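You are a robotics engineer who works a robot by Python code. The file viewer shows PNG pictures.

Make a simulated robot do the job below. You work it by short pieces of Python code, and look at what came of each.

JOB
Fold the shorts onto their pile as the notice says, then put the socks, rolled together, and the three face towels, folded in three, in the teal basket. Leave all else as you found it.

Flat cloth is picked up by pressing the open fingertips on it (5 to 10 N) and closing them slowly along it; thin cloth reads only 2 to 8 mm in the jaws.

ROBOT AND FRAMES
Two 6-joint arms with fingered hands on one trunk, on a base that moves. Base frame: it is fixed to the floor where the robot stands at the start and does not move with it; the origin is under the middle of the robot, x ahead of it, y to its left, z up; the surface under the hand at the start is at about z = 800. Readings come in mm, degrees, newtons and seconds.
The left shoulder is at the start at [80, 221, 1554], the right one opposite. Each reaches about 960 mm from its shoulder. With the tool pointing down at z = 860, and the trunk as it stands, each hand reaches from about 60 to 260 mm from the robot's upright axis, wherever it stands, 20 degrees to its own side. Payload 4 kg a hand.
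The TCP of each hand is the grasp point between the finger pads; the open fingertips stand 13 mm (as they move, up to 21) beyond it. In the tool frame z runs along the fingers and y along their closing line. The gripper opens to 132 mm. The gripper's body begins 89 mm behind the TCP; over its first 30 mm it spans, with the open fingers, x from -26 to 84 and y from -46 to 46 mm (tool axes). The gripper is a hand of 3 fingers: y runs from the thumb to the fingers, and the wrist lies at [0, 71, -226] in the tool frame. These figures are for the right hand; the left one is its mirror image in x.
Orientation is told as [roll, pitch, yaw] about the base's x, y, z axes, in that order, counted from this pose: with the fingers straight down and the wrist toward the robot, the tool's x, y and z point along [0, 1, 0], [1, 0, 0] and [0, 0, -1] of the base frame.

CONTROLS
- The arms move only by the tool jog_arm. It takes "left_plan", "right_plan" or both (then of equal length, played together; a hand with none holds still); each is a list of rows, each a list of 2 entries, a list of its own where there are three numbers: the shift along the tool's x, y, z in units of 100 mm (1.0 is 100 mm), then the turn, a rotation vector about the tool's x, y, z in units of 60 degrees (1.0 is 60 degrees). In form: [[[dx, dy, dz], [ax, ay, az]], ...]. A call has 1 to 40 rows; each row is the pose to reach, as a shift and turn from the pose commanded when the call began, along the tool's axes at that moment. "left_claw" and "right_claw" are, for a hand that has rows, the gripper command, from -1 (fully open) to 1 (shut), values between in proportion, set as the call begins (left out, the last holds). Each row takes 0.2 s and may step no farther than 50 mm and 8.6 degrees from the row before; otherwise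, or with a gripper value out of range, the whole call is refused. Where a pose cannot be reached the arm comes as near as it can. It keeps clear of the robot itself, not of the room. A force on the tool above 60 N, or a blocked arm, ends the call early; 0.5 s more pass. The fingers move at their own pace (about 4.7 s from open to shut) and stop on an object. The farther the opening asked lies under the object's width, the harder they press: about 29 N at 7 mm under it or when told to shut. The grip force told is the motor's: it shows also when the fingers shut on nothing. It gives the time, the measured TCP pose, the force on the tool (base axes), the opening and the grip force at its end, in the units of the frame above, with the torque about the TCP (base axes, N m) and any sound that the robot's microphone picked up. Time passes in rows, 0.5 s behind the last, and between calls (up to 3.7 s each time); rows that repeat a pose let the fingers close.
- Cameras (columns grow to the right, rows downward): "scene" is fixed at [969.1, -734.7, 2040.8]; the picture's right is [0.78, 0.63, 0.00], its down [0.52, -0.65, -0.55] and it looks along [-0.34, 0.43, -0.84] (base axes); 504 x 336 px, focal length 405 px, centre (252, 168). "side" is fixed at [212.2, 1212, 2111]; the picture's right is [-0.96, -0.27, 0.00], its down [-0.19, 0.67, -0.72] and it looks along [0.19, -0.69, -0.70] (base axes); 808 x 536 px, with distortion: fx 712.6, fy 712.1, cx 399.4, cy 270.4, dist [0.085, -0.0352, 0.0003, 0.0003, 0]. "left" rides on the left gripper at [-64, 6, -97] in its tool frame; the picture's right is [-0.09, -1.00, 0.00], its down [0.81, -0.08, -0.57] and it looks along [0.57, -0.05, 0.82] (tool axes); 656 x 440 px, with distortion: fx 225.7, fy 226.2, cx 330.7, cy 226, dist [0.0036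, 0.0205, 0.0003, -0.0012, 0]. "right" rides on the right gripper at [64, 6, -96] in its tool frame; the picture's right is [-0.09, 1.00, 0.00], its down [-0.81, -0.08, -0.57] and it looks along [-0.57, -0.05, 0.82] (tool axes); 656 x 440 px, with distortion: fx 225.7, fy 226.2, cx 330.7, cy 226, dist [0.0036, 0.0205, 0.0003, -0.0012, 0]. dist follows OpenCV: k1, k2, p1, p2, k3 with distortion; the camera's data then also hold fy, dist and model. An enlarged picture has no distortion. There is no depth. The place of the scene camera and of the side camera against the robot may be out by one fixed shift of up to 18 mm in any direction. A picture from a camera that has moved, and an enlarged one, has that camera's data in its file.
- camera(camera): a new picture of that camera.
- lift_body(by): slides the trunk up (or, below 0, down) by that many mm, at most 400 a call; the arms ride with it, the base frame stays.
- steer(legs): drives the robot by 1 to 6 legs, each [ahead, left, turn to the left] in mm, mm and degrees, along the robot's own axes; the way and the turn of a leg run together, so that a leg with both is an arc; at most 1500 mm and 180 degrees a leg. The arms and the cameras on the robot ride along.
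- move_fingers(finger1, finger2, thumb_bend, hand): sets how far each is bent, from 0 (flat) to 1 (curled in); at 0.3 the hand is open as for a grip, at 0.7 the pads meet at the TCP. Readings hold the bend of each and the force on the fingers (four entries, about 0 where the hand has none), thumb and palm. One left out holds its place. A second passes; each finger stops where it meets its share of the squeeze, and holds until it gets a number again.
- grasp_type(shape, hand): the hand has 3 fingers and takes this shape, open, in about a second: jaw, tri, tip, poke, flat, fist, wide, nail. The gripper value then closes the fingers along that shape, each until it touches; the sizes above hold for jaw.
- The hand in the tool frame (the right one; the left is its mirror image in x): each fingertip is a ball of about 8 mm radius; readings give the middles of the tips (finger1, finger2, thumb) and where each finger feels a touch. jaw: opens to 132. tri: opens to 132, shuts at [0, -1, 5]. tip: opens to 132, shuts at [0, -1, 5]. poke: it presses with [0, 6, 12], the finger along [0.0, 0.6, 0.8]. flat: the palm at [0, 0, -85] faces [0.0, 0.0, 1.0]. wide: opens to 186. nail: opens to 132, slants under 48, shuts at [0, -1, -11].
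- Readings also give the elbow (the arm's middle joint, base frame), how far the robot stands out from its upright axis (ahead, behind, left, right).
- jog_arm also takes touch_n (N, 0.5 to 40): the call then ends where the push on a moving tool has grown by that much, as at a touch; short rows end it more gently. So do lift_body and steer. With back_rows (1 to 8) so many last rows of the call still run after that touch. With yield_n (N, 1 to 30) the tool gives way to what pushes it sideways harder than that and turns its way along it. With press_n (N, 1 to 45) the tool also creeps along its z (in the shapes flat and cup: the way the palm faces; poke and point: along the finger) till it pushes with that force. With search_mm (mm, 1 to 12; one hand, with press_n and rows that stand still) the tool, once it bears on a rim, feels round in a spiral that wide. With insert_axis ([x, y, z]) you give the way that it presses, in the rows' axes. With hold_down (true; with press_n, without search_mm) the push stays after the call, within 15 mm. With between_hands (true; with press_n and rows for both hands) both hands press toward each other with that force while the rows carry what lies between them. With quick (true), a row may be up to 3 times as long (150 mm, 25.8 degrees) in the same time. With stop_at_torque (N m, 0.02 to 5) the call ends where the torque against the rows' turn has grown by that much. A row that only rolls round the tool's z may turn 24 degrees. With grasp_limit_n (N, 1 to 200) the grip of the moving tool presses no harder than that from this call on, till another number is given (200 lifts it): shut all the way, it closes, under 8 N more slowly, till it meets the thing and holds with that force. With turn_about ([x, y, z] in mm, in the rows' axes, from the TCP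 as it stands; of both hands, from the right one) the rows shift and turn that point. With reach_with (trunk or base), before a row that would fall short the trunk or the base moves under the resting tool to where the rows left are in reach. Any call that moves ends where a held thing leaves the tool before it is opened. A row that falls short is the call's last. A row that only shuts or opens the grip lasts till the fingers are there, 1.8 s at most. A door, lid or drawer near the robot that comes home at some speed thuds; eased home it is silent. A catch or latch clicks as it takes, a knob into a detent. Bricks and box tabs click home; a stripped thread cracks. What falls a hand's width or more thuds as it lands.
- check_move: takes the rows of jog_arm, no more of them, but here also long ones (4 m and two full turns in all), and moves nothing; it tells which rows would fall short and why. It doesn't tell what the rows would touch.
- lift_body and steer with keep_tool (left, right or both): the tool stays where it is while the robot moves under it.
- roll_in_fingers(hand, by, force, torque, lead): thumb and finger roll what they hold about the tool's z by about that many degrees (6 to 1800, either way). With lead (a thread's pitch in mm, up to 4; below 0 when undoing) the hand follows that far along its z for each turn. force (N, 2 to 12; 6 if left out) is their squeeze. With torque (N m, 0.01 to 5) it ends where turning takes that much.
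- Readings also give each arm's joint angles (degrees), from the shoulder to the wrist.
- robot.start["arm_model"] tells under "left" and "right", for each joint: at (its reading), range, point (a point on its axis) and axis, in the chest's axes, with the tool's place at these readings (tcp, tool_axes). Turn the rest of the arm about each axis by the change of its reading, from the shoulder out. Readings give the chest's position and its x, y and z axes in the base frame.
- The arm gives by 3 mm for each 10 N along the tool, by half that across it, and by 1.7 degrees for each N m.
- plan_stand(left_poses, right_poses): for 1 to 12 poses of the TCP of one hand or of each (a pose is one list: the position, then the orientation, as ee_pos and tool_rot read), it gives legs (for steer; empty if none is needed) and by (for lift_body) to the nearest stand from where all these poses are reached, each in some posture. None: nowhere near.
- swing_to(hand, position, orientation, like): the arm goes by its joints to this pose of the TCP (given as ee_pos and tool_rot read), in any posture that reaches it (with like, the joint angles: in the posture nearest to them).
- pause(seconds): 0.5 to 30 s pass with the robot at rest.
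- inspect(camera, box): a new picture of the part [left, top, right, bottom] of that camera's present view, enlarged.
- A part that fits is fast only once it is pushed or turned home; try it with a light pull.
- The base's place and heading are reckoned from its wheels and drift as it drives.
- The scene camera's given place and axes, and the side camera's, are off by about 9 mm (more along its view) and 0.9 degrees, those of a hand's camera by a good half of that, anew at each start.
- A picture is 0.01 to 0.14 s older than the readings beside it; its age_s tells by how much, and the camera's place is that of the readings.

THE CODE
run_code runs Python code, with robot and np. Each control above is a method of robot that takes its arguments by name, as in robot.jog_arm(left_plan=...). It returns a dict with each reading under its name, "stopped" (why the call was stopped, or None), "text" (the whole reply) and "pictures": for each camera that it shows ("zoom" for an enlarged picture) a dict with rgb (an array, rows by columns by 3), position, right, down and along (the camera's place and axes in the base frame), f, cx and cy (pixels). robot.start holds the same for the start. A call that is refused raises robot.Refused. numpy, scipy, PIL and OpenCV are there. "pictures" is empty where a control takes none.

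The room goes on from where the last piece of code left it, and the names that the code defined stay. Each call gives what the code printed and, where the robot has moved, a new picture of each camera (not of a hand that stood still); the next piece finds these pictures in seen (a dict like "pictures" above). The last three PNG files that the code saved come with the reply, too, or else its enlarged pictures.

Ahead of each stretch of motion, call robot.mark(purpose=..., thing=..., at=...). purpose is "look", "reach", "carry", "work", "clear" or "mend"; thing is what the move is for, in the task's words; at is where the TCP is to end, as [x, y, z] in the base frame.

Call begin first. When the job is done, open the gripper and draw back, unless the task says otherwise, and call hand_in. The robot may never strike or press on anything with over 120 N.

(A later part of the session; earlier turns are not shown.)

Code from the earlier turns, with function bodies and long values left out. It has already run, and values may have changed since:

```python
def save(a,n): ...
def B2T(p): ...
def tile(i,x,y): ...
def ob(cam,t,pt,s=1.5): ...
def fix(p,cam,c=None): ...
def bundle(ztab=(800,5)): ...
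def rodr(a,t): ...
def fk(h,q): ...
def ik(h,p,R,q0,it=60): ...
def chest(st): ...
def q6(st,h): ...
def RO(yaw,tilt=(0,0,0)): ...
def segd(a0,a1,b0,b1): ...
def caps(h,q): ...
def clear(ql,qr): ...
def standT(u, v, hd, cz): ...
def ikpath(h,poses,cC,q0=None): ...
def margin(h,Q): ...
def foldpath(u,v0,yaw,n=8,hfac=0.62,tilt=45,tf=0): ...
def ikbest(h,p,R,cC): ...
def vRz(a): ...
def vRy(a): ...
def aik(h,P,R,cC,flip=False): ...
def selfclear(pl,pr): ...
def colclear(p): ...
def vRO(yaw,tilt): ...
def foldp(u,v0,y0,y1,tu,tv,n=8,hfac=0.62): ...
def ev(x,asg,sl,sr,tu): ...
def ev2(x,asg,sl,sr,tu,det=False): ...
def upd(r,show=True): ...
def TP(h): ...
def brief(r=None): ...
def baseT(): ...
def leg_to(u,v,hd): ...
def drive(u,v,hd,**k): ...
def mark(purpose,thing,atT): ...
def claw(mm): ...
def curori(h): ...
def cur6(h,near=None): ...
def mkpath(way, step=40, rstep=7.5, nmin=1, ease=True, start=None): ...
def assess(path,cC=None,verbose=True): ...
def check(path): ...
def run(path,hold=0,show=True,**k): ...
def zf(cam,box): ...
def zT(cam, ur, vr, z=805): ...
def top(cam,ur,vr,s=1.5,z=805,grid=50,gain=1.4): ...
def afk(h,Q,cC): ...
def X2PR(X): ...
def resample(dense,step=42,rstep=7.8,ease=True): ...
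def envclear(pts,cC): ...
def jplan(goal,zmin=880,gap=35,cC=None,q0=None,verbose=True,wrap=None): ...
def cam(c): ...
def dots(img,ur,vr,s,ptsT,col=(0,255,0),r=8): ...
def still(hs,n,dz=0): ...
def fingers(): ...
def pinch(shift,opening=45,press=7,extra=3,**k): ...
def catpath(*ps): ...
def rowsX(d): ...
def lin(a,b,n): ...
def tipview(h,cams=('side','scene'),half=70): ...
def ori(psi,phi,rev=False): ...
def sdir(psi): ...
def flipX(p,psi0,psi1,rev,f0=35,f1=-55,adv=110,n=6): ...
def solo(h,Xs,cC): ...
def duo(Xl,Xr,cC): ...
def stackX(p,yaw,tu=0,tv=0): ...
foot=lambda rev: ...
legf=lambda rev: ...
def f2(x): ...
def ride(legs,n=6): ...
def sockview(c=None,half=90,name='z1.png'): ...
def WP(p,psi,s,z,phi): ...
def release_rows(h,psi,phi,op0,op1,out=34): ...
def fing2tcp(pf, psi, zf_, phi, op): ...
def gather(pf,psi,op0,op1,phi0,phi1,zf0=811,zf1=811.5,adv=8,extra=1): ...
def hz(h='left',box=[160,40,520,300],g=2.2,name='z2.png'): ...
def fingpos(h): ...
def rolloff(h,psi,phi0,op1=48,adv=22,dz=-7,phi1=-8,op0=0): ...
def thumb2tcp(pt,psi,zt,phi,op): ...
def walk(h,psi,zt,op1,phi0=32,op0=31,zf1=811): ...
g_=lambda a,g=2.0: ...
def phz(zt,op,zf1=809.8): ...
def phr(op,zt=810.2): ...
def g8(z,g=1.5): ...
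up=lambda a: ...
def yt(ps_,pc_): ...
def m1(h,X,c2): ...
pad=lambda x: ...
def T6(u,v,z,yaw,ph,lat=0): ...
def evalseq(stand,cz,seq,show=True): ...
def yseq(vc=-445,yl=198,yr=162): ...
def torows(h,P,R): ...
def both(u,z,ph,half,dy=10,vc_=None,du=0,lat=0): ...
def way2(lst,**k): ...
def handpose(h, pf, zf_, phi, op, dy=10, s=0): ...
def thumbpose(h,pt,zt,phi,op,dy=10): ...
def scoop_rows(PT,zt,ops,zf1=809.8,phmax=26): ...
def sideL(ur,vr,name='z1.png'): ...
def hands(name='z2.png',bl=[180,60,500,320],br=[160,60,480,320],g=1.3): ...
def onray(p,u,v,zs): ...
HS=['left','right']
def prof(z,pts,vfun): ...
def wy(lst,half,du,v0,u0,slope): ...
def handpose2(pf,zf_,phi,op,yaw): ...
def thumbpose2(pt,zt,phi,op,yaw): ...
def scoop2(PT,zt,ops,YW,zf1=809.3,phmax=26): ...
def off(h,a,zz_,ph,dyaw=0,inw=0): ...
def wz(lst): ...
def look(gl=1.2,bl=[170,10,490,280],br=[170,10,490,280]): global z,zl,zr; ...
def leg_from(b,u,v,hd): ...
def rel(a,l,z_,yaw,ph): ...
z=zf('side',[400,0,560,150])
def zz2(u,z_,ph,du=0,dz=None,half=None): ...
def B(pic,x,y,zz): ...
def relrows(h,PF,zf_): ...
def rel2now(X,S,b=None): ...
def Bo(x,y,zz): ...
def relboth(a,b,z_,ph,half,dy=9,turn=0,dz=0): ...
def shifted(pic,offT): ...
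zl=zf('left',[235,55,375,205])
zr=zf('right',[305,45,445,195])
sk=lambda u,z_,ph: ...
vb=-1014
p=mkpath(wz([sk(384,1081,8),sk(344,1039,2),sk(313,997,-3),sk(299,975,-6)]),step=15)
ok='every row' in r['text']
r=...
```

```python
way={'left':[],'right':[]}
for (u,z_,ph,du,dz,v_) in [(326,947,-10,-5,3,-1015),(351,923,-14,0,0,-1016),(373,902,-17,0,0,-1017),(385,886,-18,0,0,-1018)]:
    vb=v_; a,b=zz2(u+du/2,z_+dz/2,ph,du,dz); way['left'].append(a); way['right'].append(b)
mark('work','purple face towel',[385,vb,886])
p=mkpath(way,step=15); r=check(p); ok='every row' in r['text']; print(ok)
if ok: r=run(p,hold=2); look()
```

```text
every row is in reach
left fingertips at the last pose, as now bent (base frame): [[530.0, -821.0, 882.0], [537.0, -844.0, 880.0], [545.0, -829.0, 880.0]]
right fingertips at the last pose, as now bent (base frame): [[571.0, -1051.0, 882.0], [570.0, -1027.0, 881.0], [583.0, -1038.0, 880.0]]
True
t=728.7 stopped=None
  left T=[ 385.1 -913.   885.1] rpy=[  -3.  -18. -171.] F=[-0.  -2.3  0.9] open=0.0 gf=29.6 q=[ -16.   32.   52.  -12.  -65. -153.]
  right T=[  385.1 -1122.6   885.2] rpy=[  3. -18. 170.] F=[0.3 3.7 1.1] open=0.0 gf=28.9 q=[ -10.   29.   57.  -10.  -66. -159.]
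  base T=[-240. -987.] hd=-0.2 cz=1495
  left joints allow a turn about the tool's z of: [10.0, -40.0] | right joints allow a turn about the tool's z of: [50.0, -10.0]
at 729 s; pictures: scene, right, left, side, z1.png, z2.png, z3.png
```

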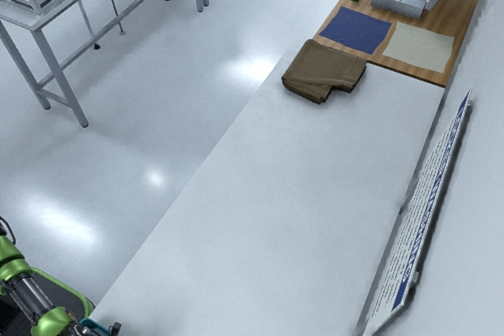

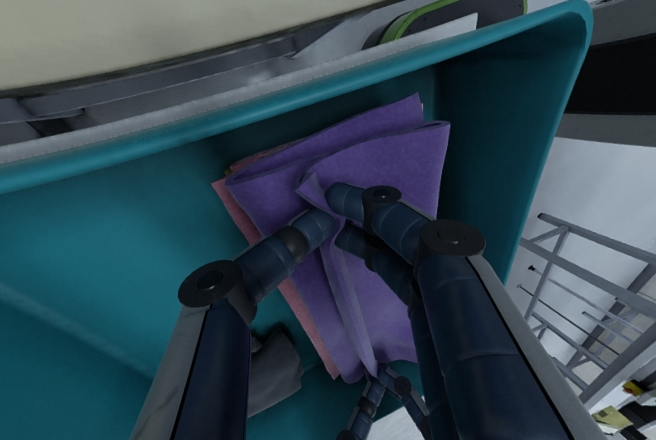

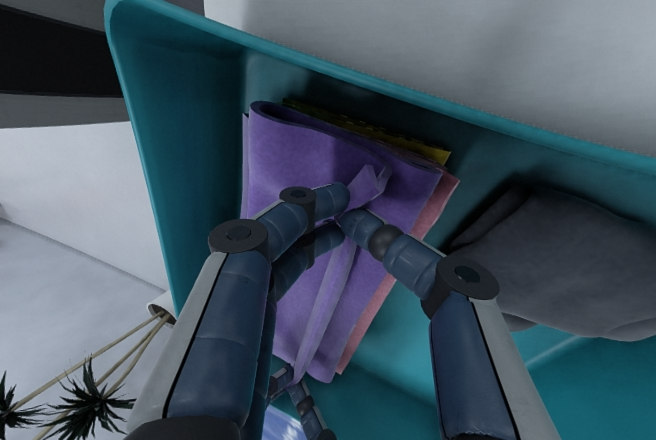

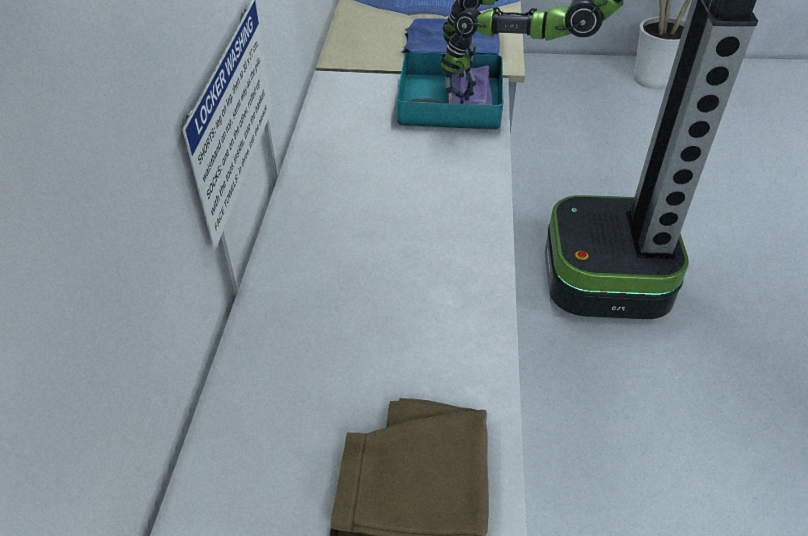

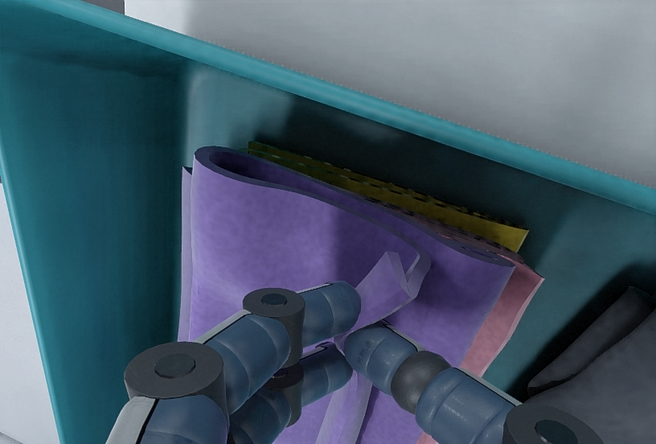

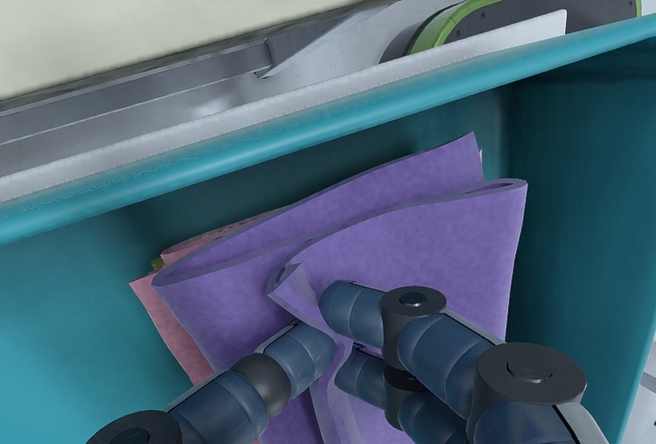

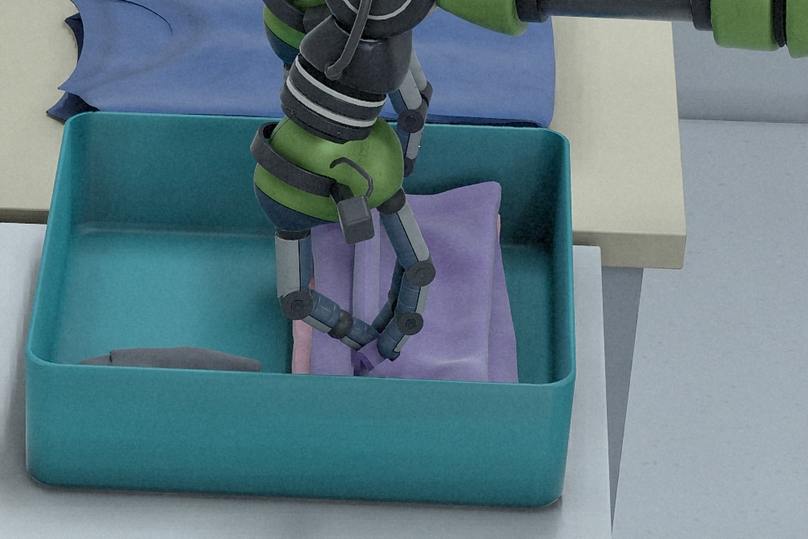

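```python
def lay(lst):
    global vb
    way={'left':[],'right':[]}
    for (u,z_,ph,du,dz,v_) in lst:
        vb=v_; a,b=zz2(u+du/2,z_+dz/2,ph,du,dz); way['left'].append(a); way['right'].append(b)
    return way
vline=lambda u:-1027.5+(u-299)*0.062
S_=lambda u,z_,ph:(u,z_,ph,-13,13,vline(u))
w1=lay([(356,922,-14,0,0,-1016),(324,962,-8,-6,5,-1015),(320,1002,-3,-10,9,-1015),(352,1050,3,-12,11,-1017),S_(400,1094,9),S_(410,1101,11)])
p=mkpath(w1,step=17); assess(p); r=check(p); ok='every row' in r['text']; print(ok)
if ok:
    mark('mend','purple face towel',[410,-1020,1101]); r=run(p,hold=1); look(bl=[190,20,450,230],br=[240,10,500,220])
```

```text
rows 17 arm gap 67 at 3; left margins [ 87.  78.  27. 143.  35.  17.] col 142; right margins [ 93.  77.  32. 148.  38.  11.] col 144; 
every row is in reach
left fingertips at the last pose, as now bent (base frame): [[550.0, -820.0, 1101.0], [558.0, -843.0, 1101.0], [565.0, -827.0, 1107.0]]
right fingertips at the last pose, as now bent (base frame): [[604.0, -1047.0, 1089.0], [603.0, -1023.0, 1089.0], [616.0, -1035.0, 1093.0]]
True
t=732.8 stopped=None
  left T=[ 402.9 -915.3 1108.3] rpy=[   2.   11. -171.] F=[-0.2 -2.8 -1.4] open=0.0 gf=28.9 q=[ -19.   21.  103.  -21.  -77. -155.]
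  right T=[  416.6 -1124.9  1095.9] rpy=[ -2.  11. 171.] F=[-0.7  2.8  0.4] open=0.0 gf=29.4 q=[ -12.   20.  102.  -16.  -74. -161.]
  base T=[-240. -987.] hd=-0.2 cz=1495
  left joints allow a turn about the tool's z of: [10.0, -70.0] | right joints allow a turn about the tool's z of: [80.0, -10.0]
at 733 s; pictures: scene, right, left, side, z1.png, z2.png, z3.png
```

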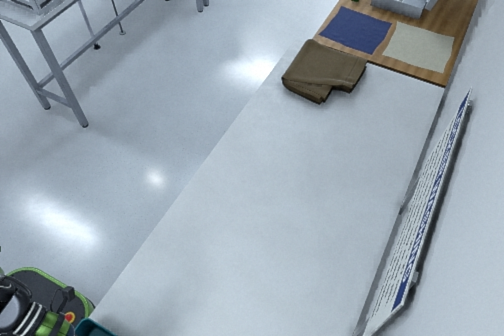

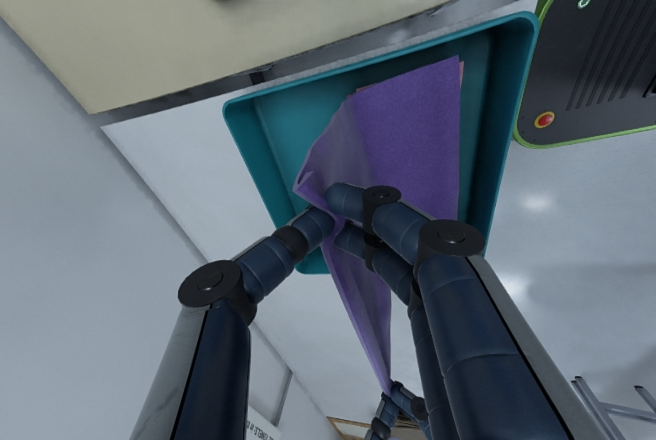

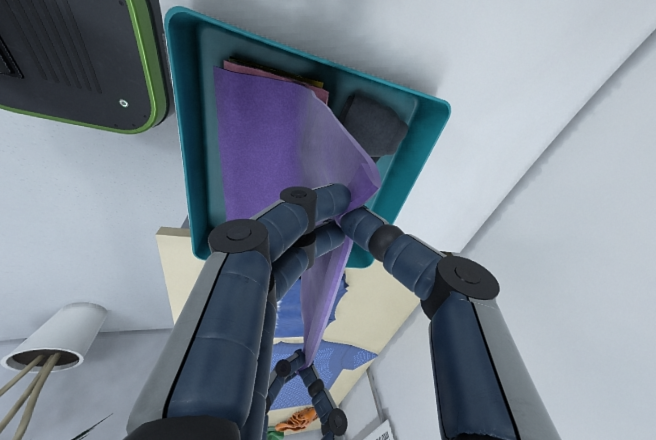

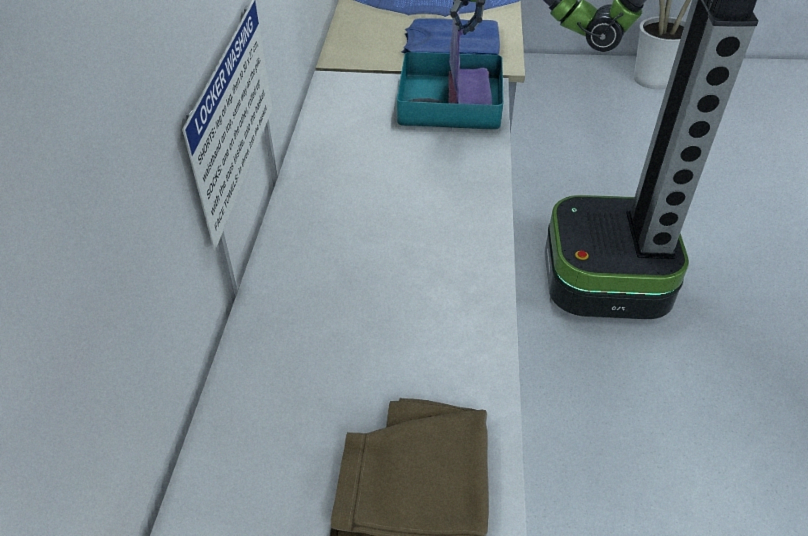

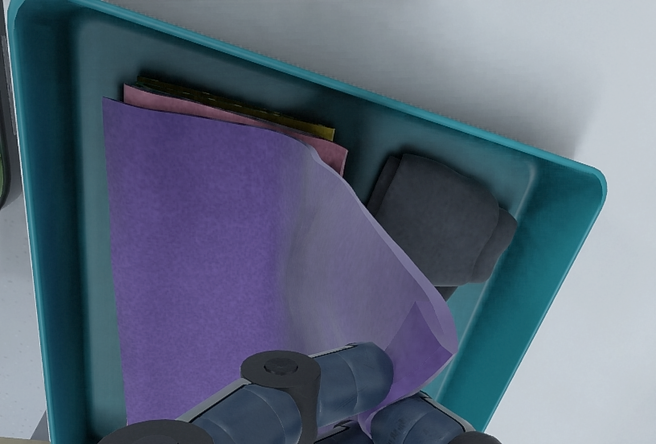

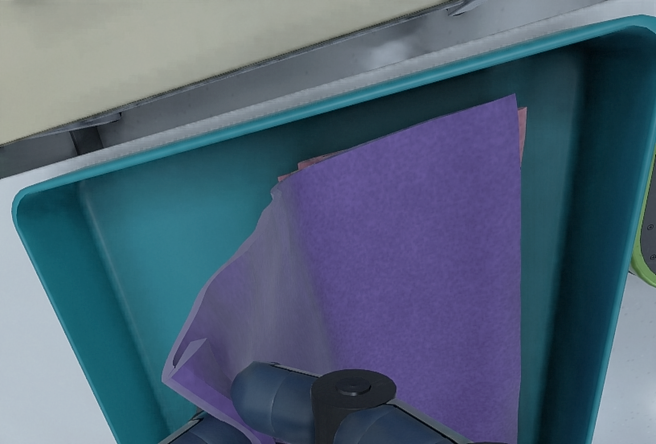

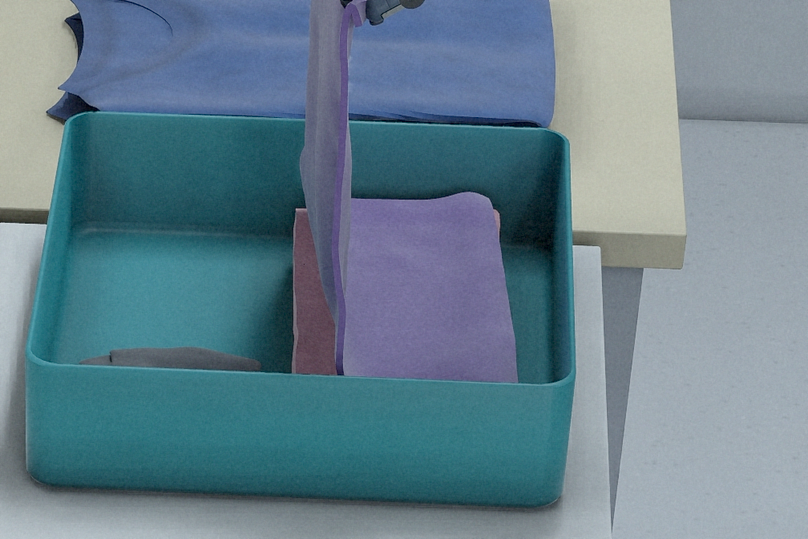

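```python
w2=lay([S_(382,1082,8),S_(341,1040,2),S_(309,998,-3),S_(294,976,-6)])
p=mkpath(w2,step=15); r=check(p); ok='every row' in r['text']; print(ok)
if ok:
    mark('work','purple face towel',[294,-1028,976]); r=run(p,hold=2); look()
    save(np.hstack([top('left',(270,470),(-1020,-850),3,852,grid=20),top('right',(270,470),(-1190,-1020),3,852,grid=20)]),'z4.png')
```

```text
every row is in reach
left fingertips at the last pose, as now bent (base frame): [[437.0, -848.0, 977.0], [445.0, -870.0, 975.0], [452.0, -855.0, 977.0]]
right fingertips at the last pose, as now bent (base frame): [[490.0, -1074.0, 963.0], [489.0, -1050.0, 963.0], [502.0, -1062.0, 964.0]]
True
t=737.0 stopped=None
  left T=[ 288.  -922.9  982.6] rpy=[  -1.   -6. -171.] F=[-0.  -2.9  0.2] open=0.0 gf=29.4 q=[ -22.    9.  101.  -18.  -81. -151.]
  right T=[  300.4 -1132.6   968.8] rpy=[  1.  -6. 171.] F=[ 0.1  3.6 -0.2] open=0.0 gf=28.8 q=[ -12.    7.  101.  -13.  -77. -160.]
  base T=[-240. -987.] hd=-0.2 cz=1495
  left joints allow a turn about the tool's z of: [20.0, -70.0] | right joints allow a turn about the tool's z of: [80.0, -10.0]
at 738 s; pictures: scene, right, left, side, z2.png, z3.png, z4.png
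```

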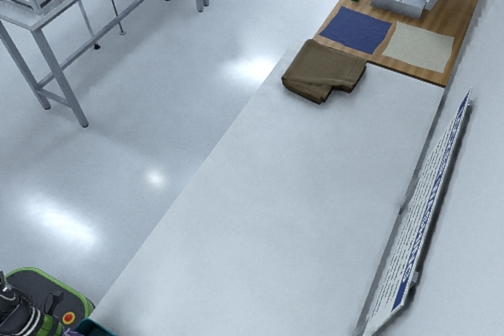

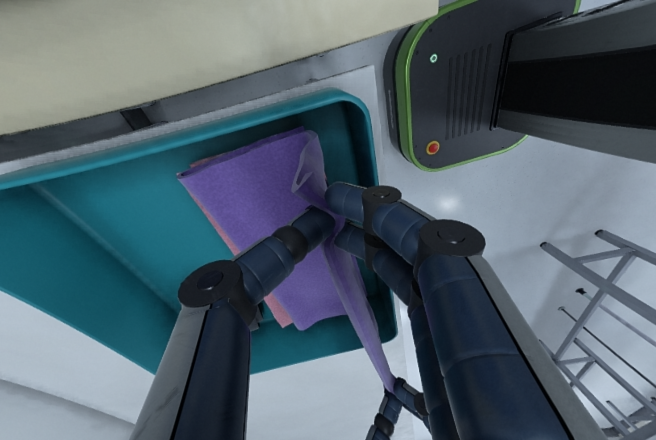

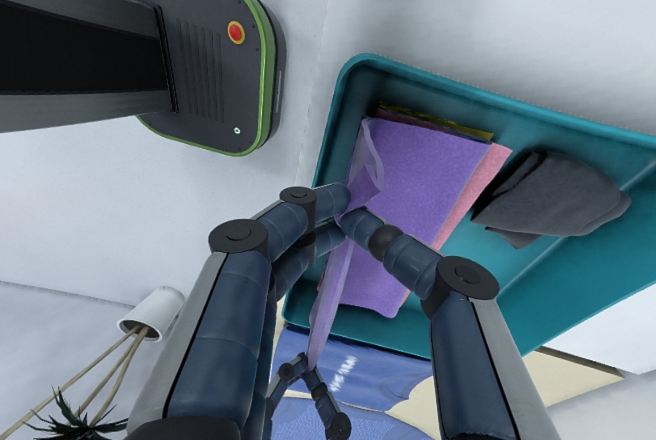

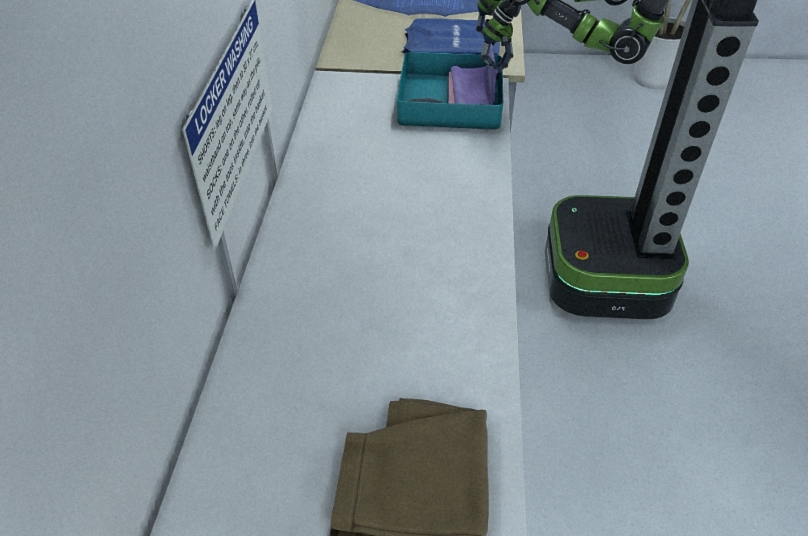

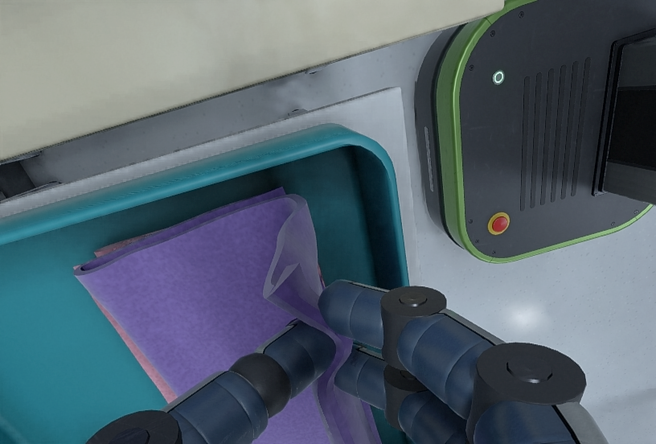

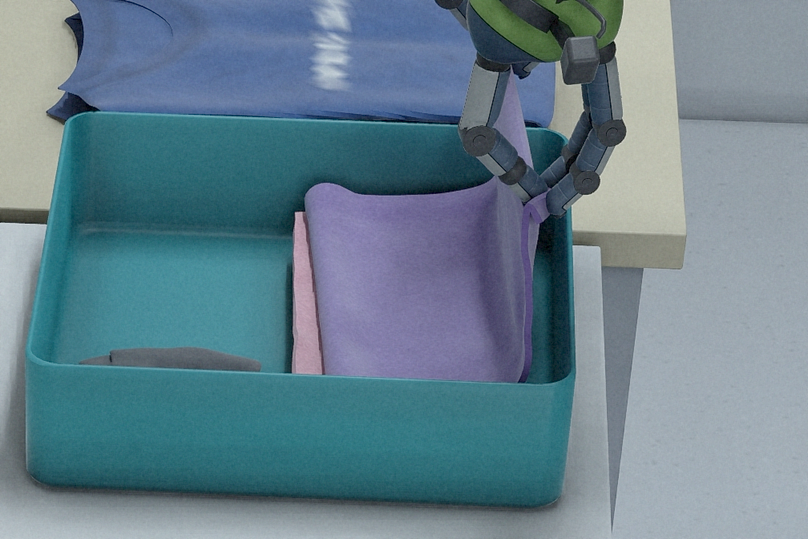

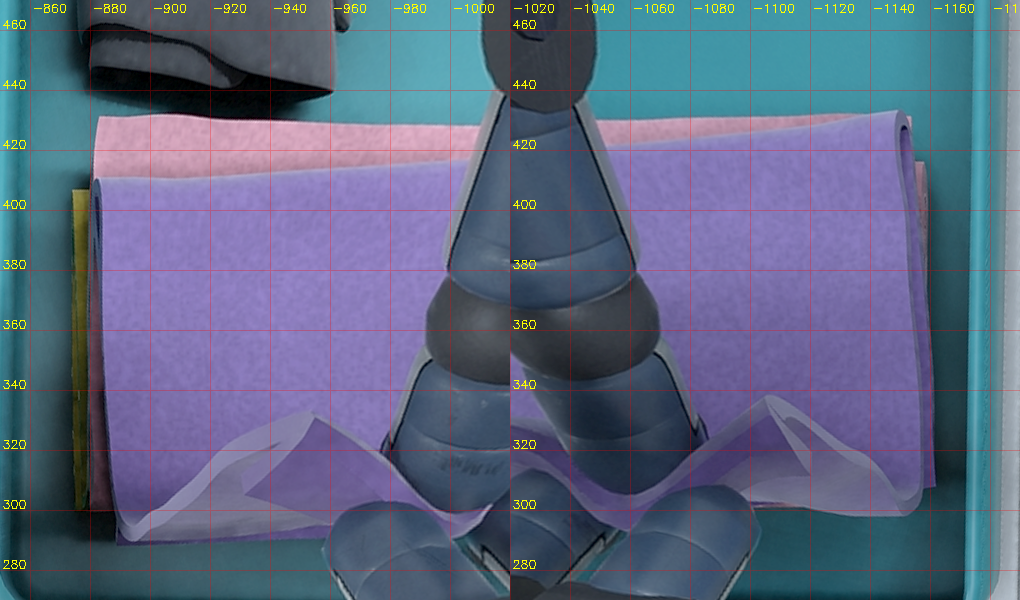

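```python
w3=lay([(u,z_,ph,du,dz,vline(u)) for u,z_,ph,du,dz in [(321,949,-10,-11,11),(347,924,-14,-8,8),(370,902,-17,-6,4),(382,886,-18,-5,1)]])
p=mkpath(w3,step=15); r=check(p); ok='every row' in r['text']; print(ok)
if ok:
    mark('work','purple face towel',[382,-1022,886]); r=run(p,hold=2); look()
    save(np.hstack([top('left',(270,470),(-1020,-850),3,860,grid=20),top('right',(270,470),(-1190,-1020),3,860,grid=20)]),'z3.png')
```

```text
every row is in reach
left fingertips at the last pose, as now bent (base frame): [[525.0, -827.0, 882.0], [532.0, -849.0, 880.0], [540.0, -834.0, 880.0]]
right fingertips at the last pose, as now bent (base frame): [[571.0, -1055.0, 882.0], [570.0, -1031.0, 881.0], [583.0, -1042.0, 879.0]]
True
t=739.8 stopped=None
  left T=[ 379.5 -918.1  885.1] rpy=[  -3.  -18. -170.] F=[-0.1 -2.3  0.9] open=0.0 gf=29.6 q=[ -16.   31.   54.  -13.  -66. -152.]
  right T=[  384.8 -1127.3   884.1] rpy=[  3. -18. 170.] F=[0.4 3.6 0.5] open=0.0 gf=28.9 q=[ -10.   29.   56.  -10.  -66. -159.]
  base T=[-240. -987.] hd=-0.2 cz=1495
  left joints allow a turn about the tool's z of: [10.0, -50.0] | right joints allow a turn about the tool's z of: [50.0, -10.0]
at 740 s; pictures: scene, right, left, side, z1.png, z2.png, z3.png
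```

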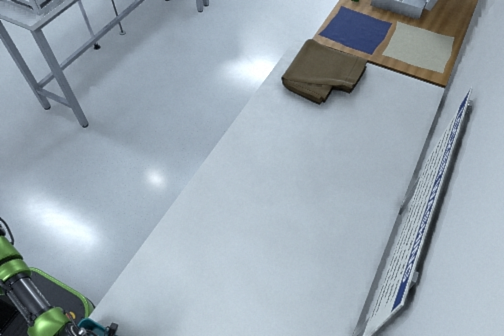

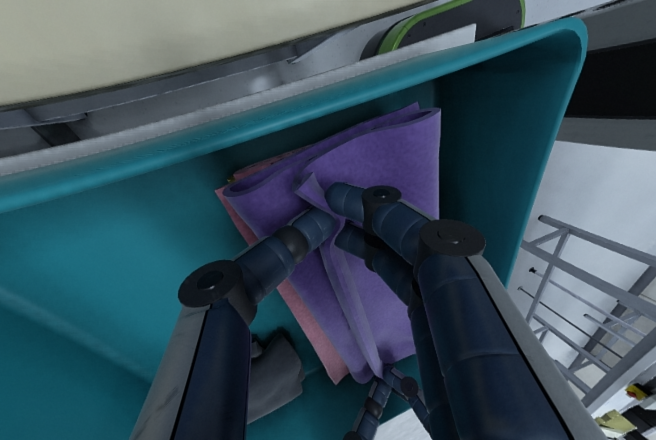

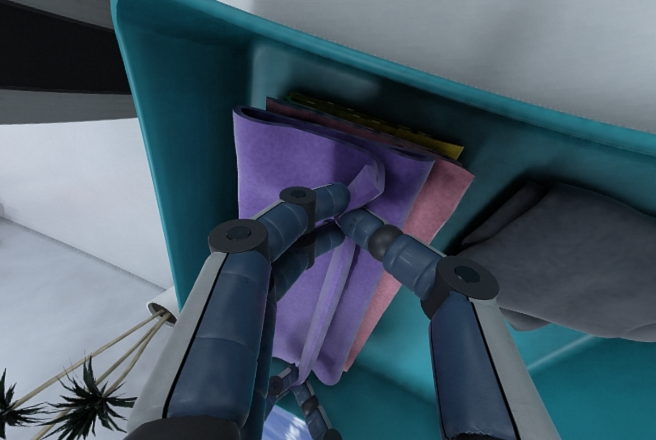

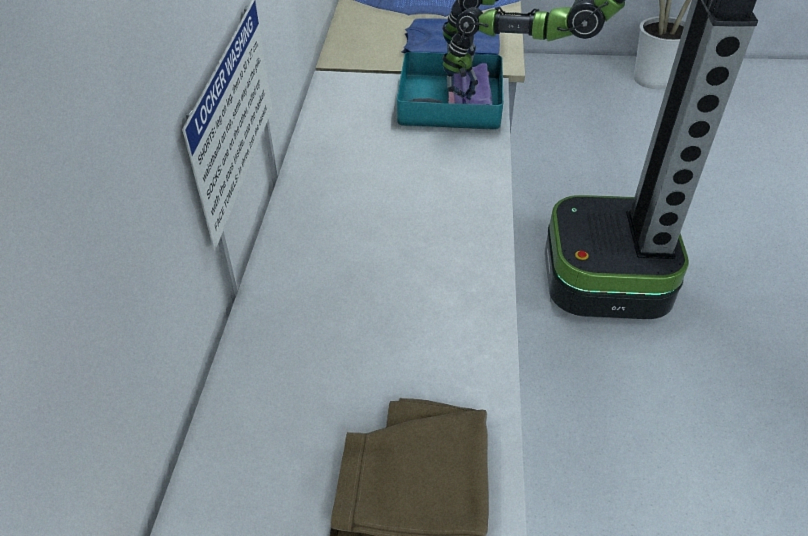

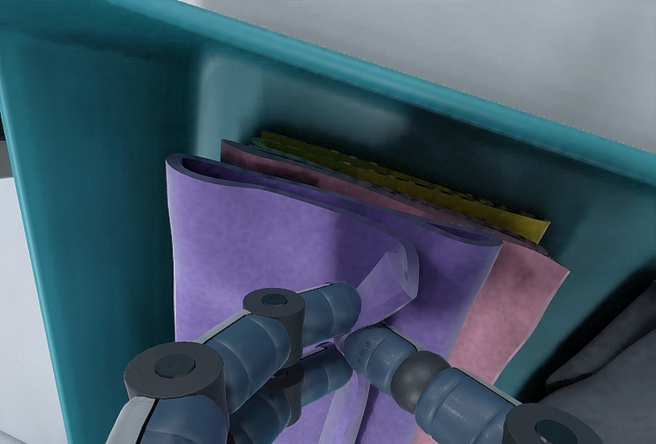

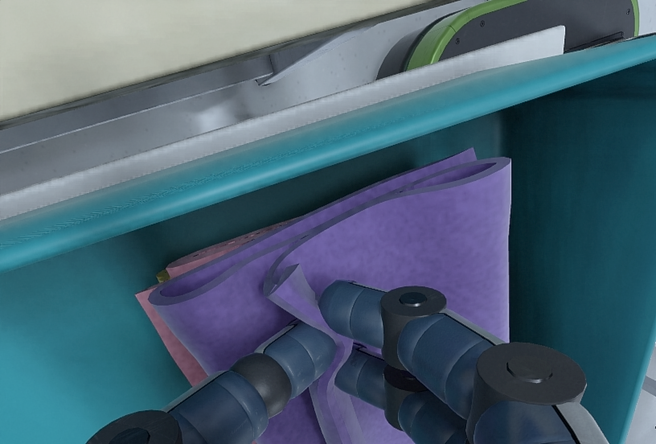

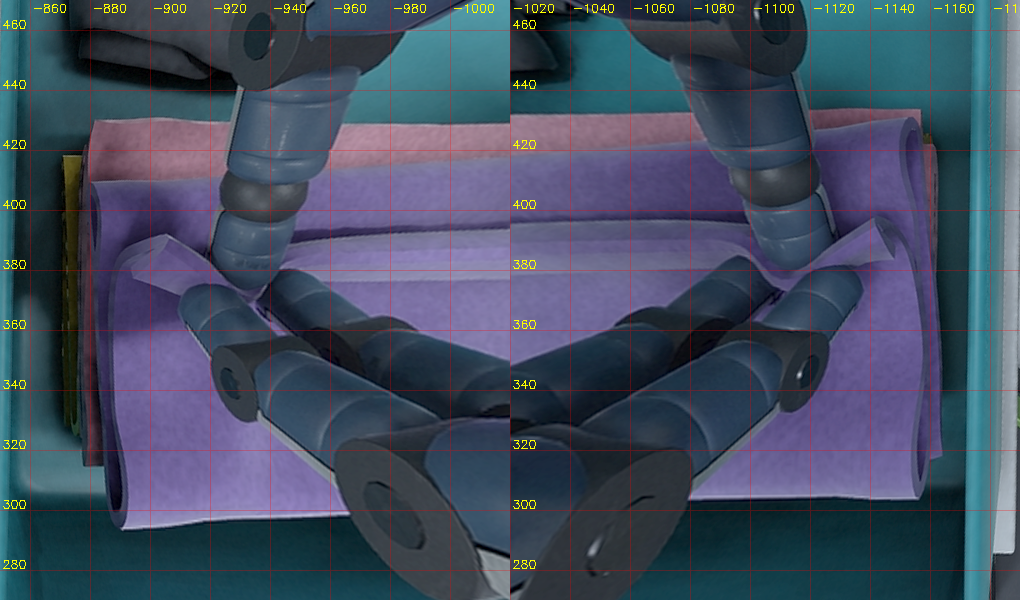

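```python
PF={h:np.array(fingpos(h)) for h in HS}; print(PF)
W={h:relrows(h,PF,869) for h in HS}
p={h:X2PR(W[h]) for h in HS}; assess(p); r=check(p); ok='every row' in r['text']; print(ok)
if ok:
    mark('clear','purple face towel',W['left'][-1,:3]); r=run(p,hold=1,left_claw=claw(22),right_claw=claw(22)); look()
```

```text
{'left': array([ 373.6, -919.2,  881. ]), 'right': array([  378.9, -1126.2,   881. ])}
rows 7 arm gap 69 at 0; left margins [ 90.  91.  17. 145.  53.  21.] col 192; right margins [ 97.  92.  20. 150.  53.  12.] col 194; 
every row is in reach
left fingertips at the last pose, as now bent (base frame): [[575.0, -816.0, 870.0], [583.0, -839.0, 869.0], [590.0, -823.0, 872.0]]
right fingertips at the last pose, as now bent (base frame): [[622.0, -1047.0, 871.0], [620.0, -1023.0, 871.0], [634.0, -1035.0, 872.0]]
True
t=741.7 stopped=None
  left T=[ 429.3 -915.6  874.3] rpy=[  -1.   -6. -171.] F=[-0.2  0.   0.2] open=22.6 gf=0.1 q=[ -16.   32.   50.  -19.  -52. -147.]
  right T=[  434.7 -1128.8   875.2] rpy=[  1.  -6. 172.] F=[-0.2  0.2  0.3] open=23.4 gf=0.1 q=[ -10.   30.   53.  -13.  -51. -157.]
  base T=[-240. -987.] hd=-0.2 cz=1495
  left joints allow a turn about the tool's z of: [10.0, -40.0] | right joints allow a turn about the tool's z of: [50.0, -10.0]
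at 742 s; pictures: scene, right, left, side, z1.png, z2.png, z3.png
```

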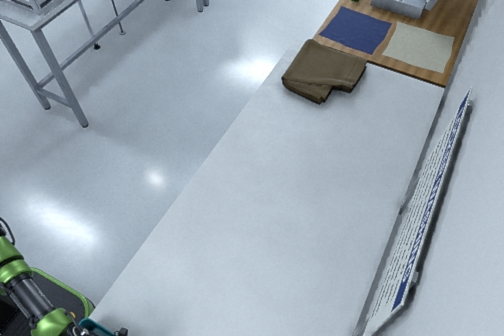

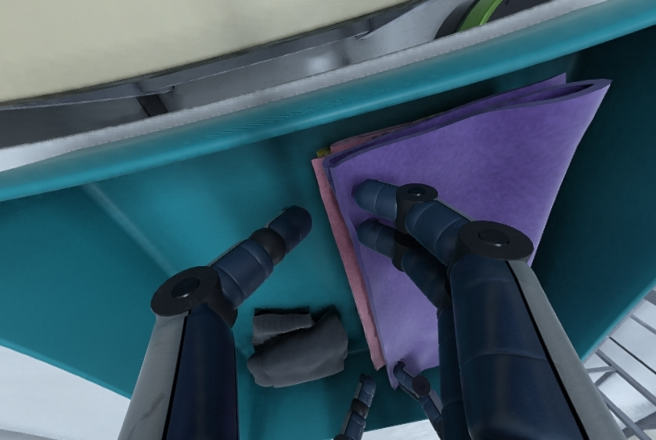

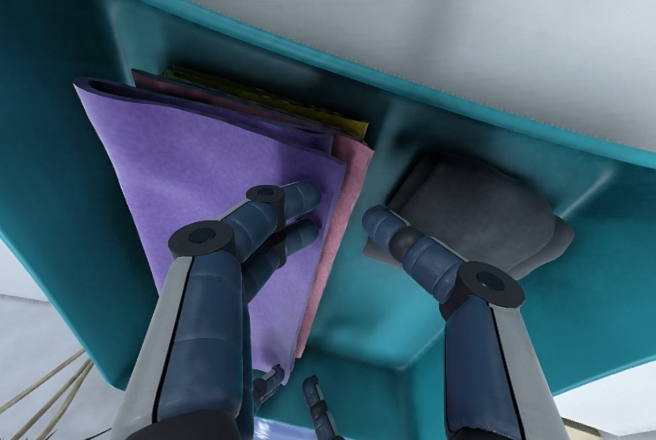

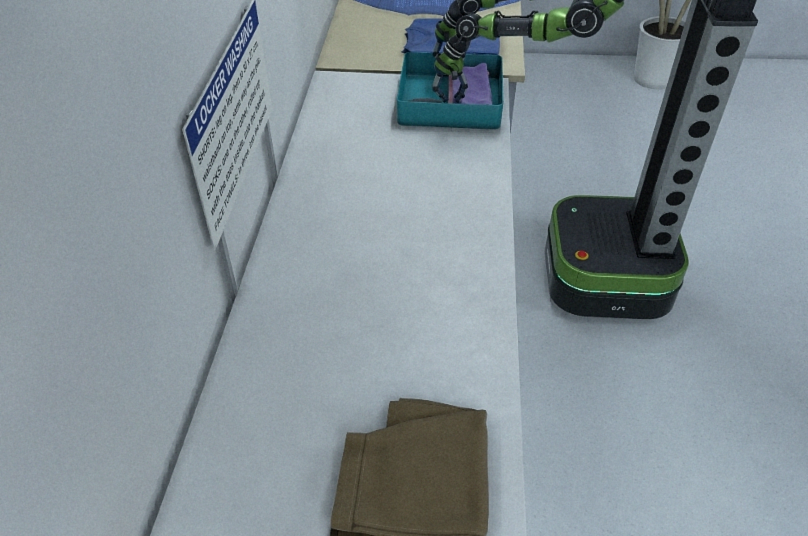

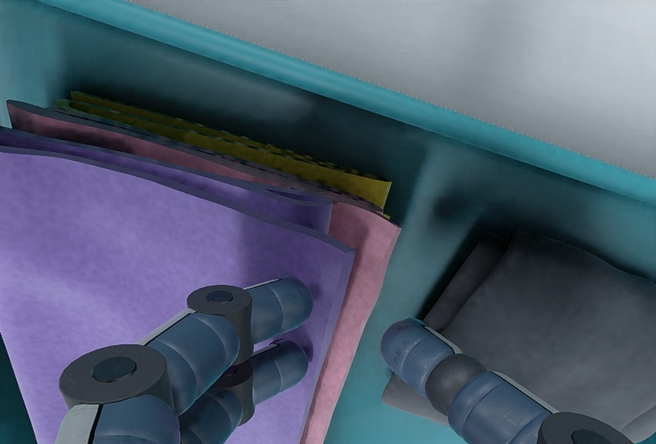

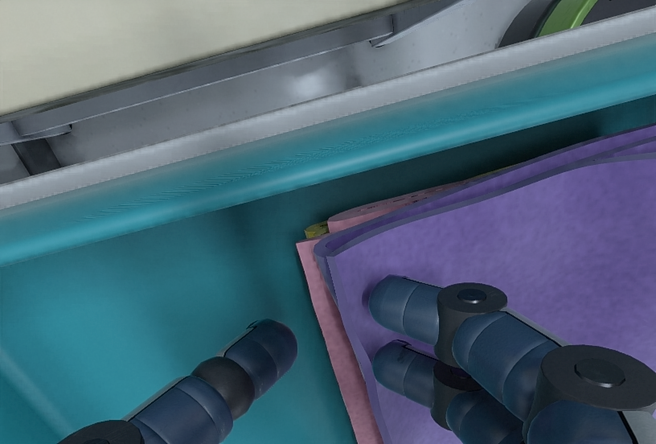

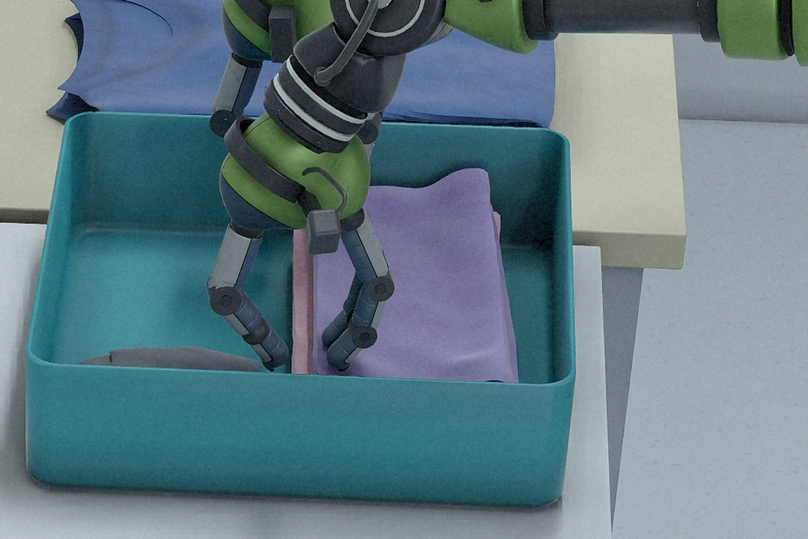

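```python
way={'left':[T6(429,-915,920,189,-5),T6(415,-905,990,189,-2),T6(400,-890,1040,190,0)],'right':[T6(434,-1128,920,172,-5),T6(422,-1128,990,171,-2),T6(408,-1130,1040,170,0)]}
p=mkpath(way,step=32); assess(p); r=check(p); ok='every row' in r['text']; print(ok)
if ok:
    mark('clear','purple face towel',[400,-890,1040]); r=run(p,left_claw=-1,right_claw=-1)
```

```text
rows 6 arm gap 72 at 1; left margins [ 91.  89.  24. 146.  39.  16.] col 179; right margins [ 96.  89.  28. 150.  40.  12.] col 183; 
every row is in reach
left fingertips at the last pose, as now bent (base frame): [[528.0, -801.0, 1035.0], [536.0, -824.0, 1035.0], [569.0, -799.0, 1036.0]]
right fingertips at the last pose, as now bent (base frame): [[581.0, -1053.0, 1035.0], [581.0, -1029.0, 1035.0], [620.0, -1041.0, 1036.0]]
True
t=743.4 stopped=None
  left T=[ 399.1 -889.8 1040.6] rpy=[  -0.   -0. -170.] F=[-0.2  0.  -0.5] open=131.3 gf=0.1 q=[ -15.   22.   92.  -16.  -78. -157.]
  right T=[  408.  -1129.1  1040. ] rpy=[  0.   0. 170.] F=[0.2 0.3 0.2] open=130.5 gf=0.0 q=[ -11.   22.   92.  -14.  -76. -160.]
  base T=[-240. -987.] hd=-0.2 cz=1495
  left joints allow a turn about the tool's z of: [10.0, -80.0] | right joints allow a turn about the tool's z of: [80.0, -10.0]
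at 743 s; pictures: scene, right, left, side
```

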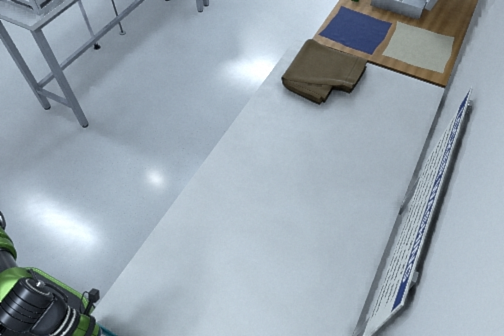

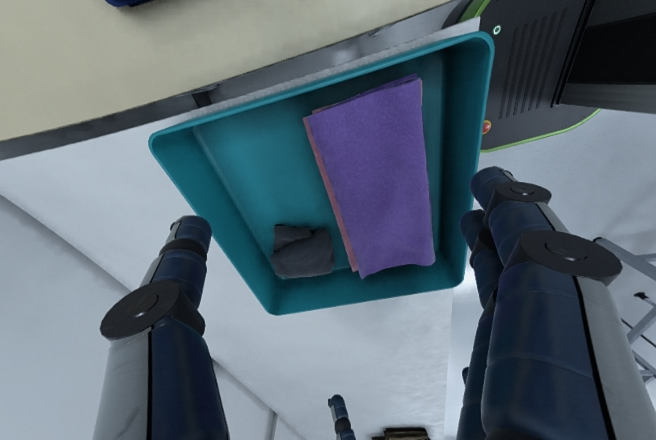

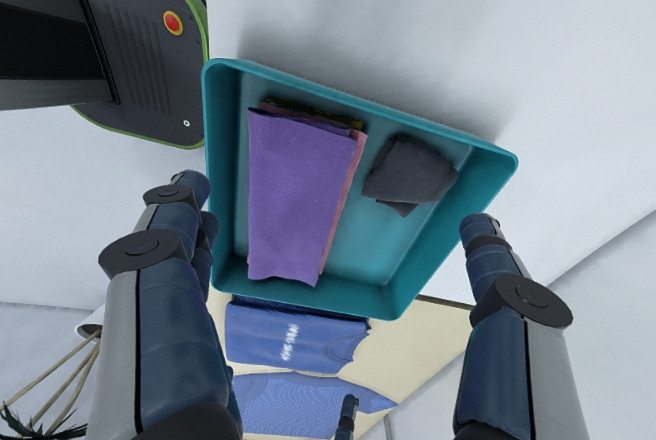

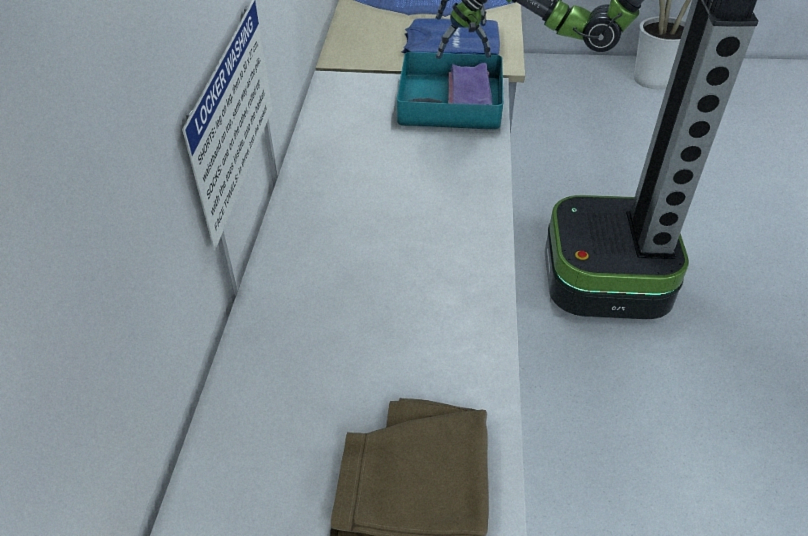

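```python
zl=zf('left',[230,50,510,300]); zr=zf('right',[220,40,500,300]); z=zf('side',[390,40,510,135])
save(g8(zl,1.5),'z1.png'); save(g8(zr,1.5),'z2.png'); save(g8(z,1.4),'z3.png')
```

```text
at 743 s; pictures: z1.png, z2.png, z3.png
```

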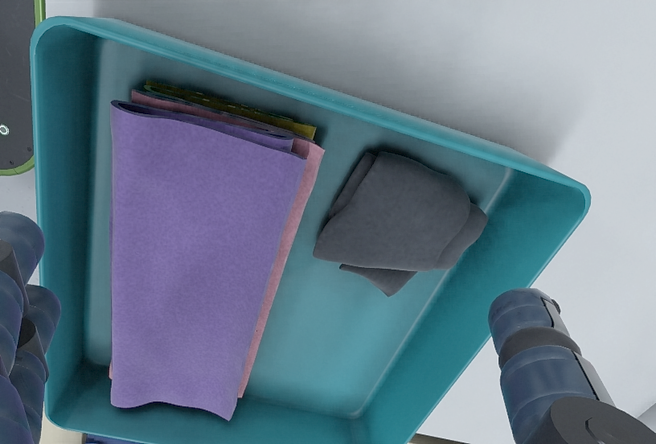

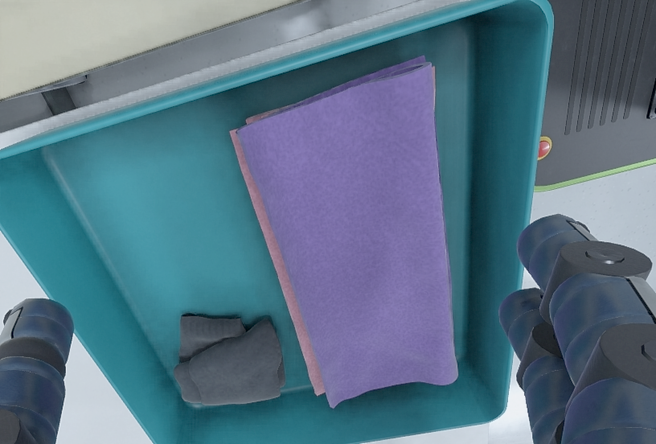

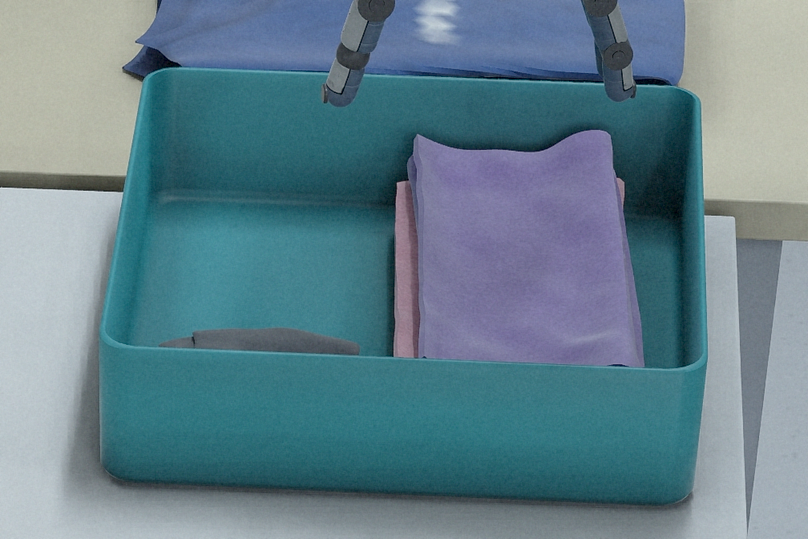

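```python
a=zf('left',[350,120,470,225]); b=zf('right',[255,210,350,290]); save(np.hstack([g8(a,2.2),g8(b,2.4)]),'z1.png')
s0=robot.start['pictures']; print(list(s0))
s1=cam('side'); c1=cam('scene')
save(np.vstack([np.hstack([s0['side']['rgb'],s1['rgb']])]),'z2.png')
save(np.hstack([s0['scene']['rgb'],c1['rgb']]),'z3.png')
```

```text
['scene', 'right', 'left', 'side']
at 743 s; pictures: z1.png, z2.png, z3.png
```

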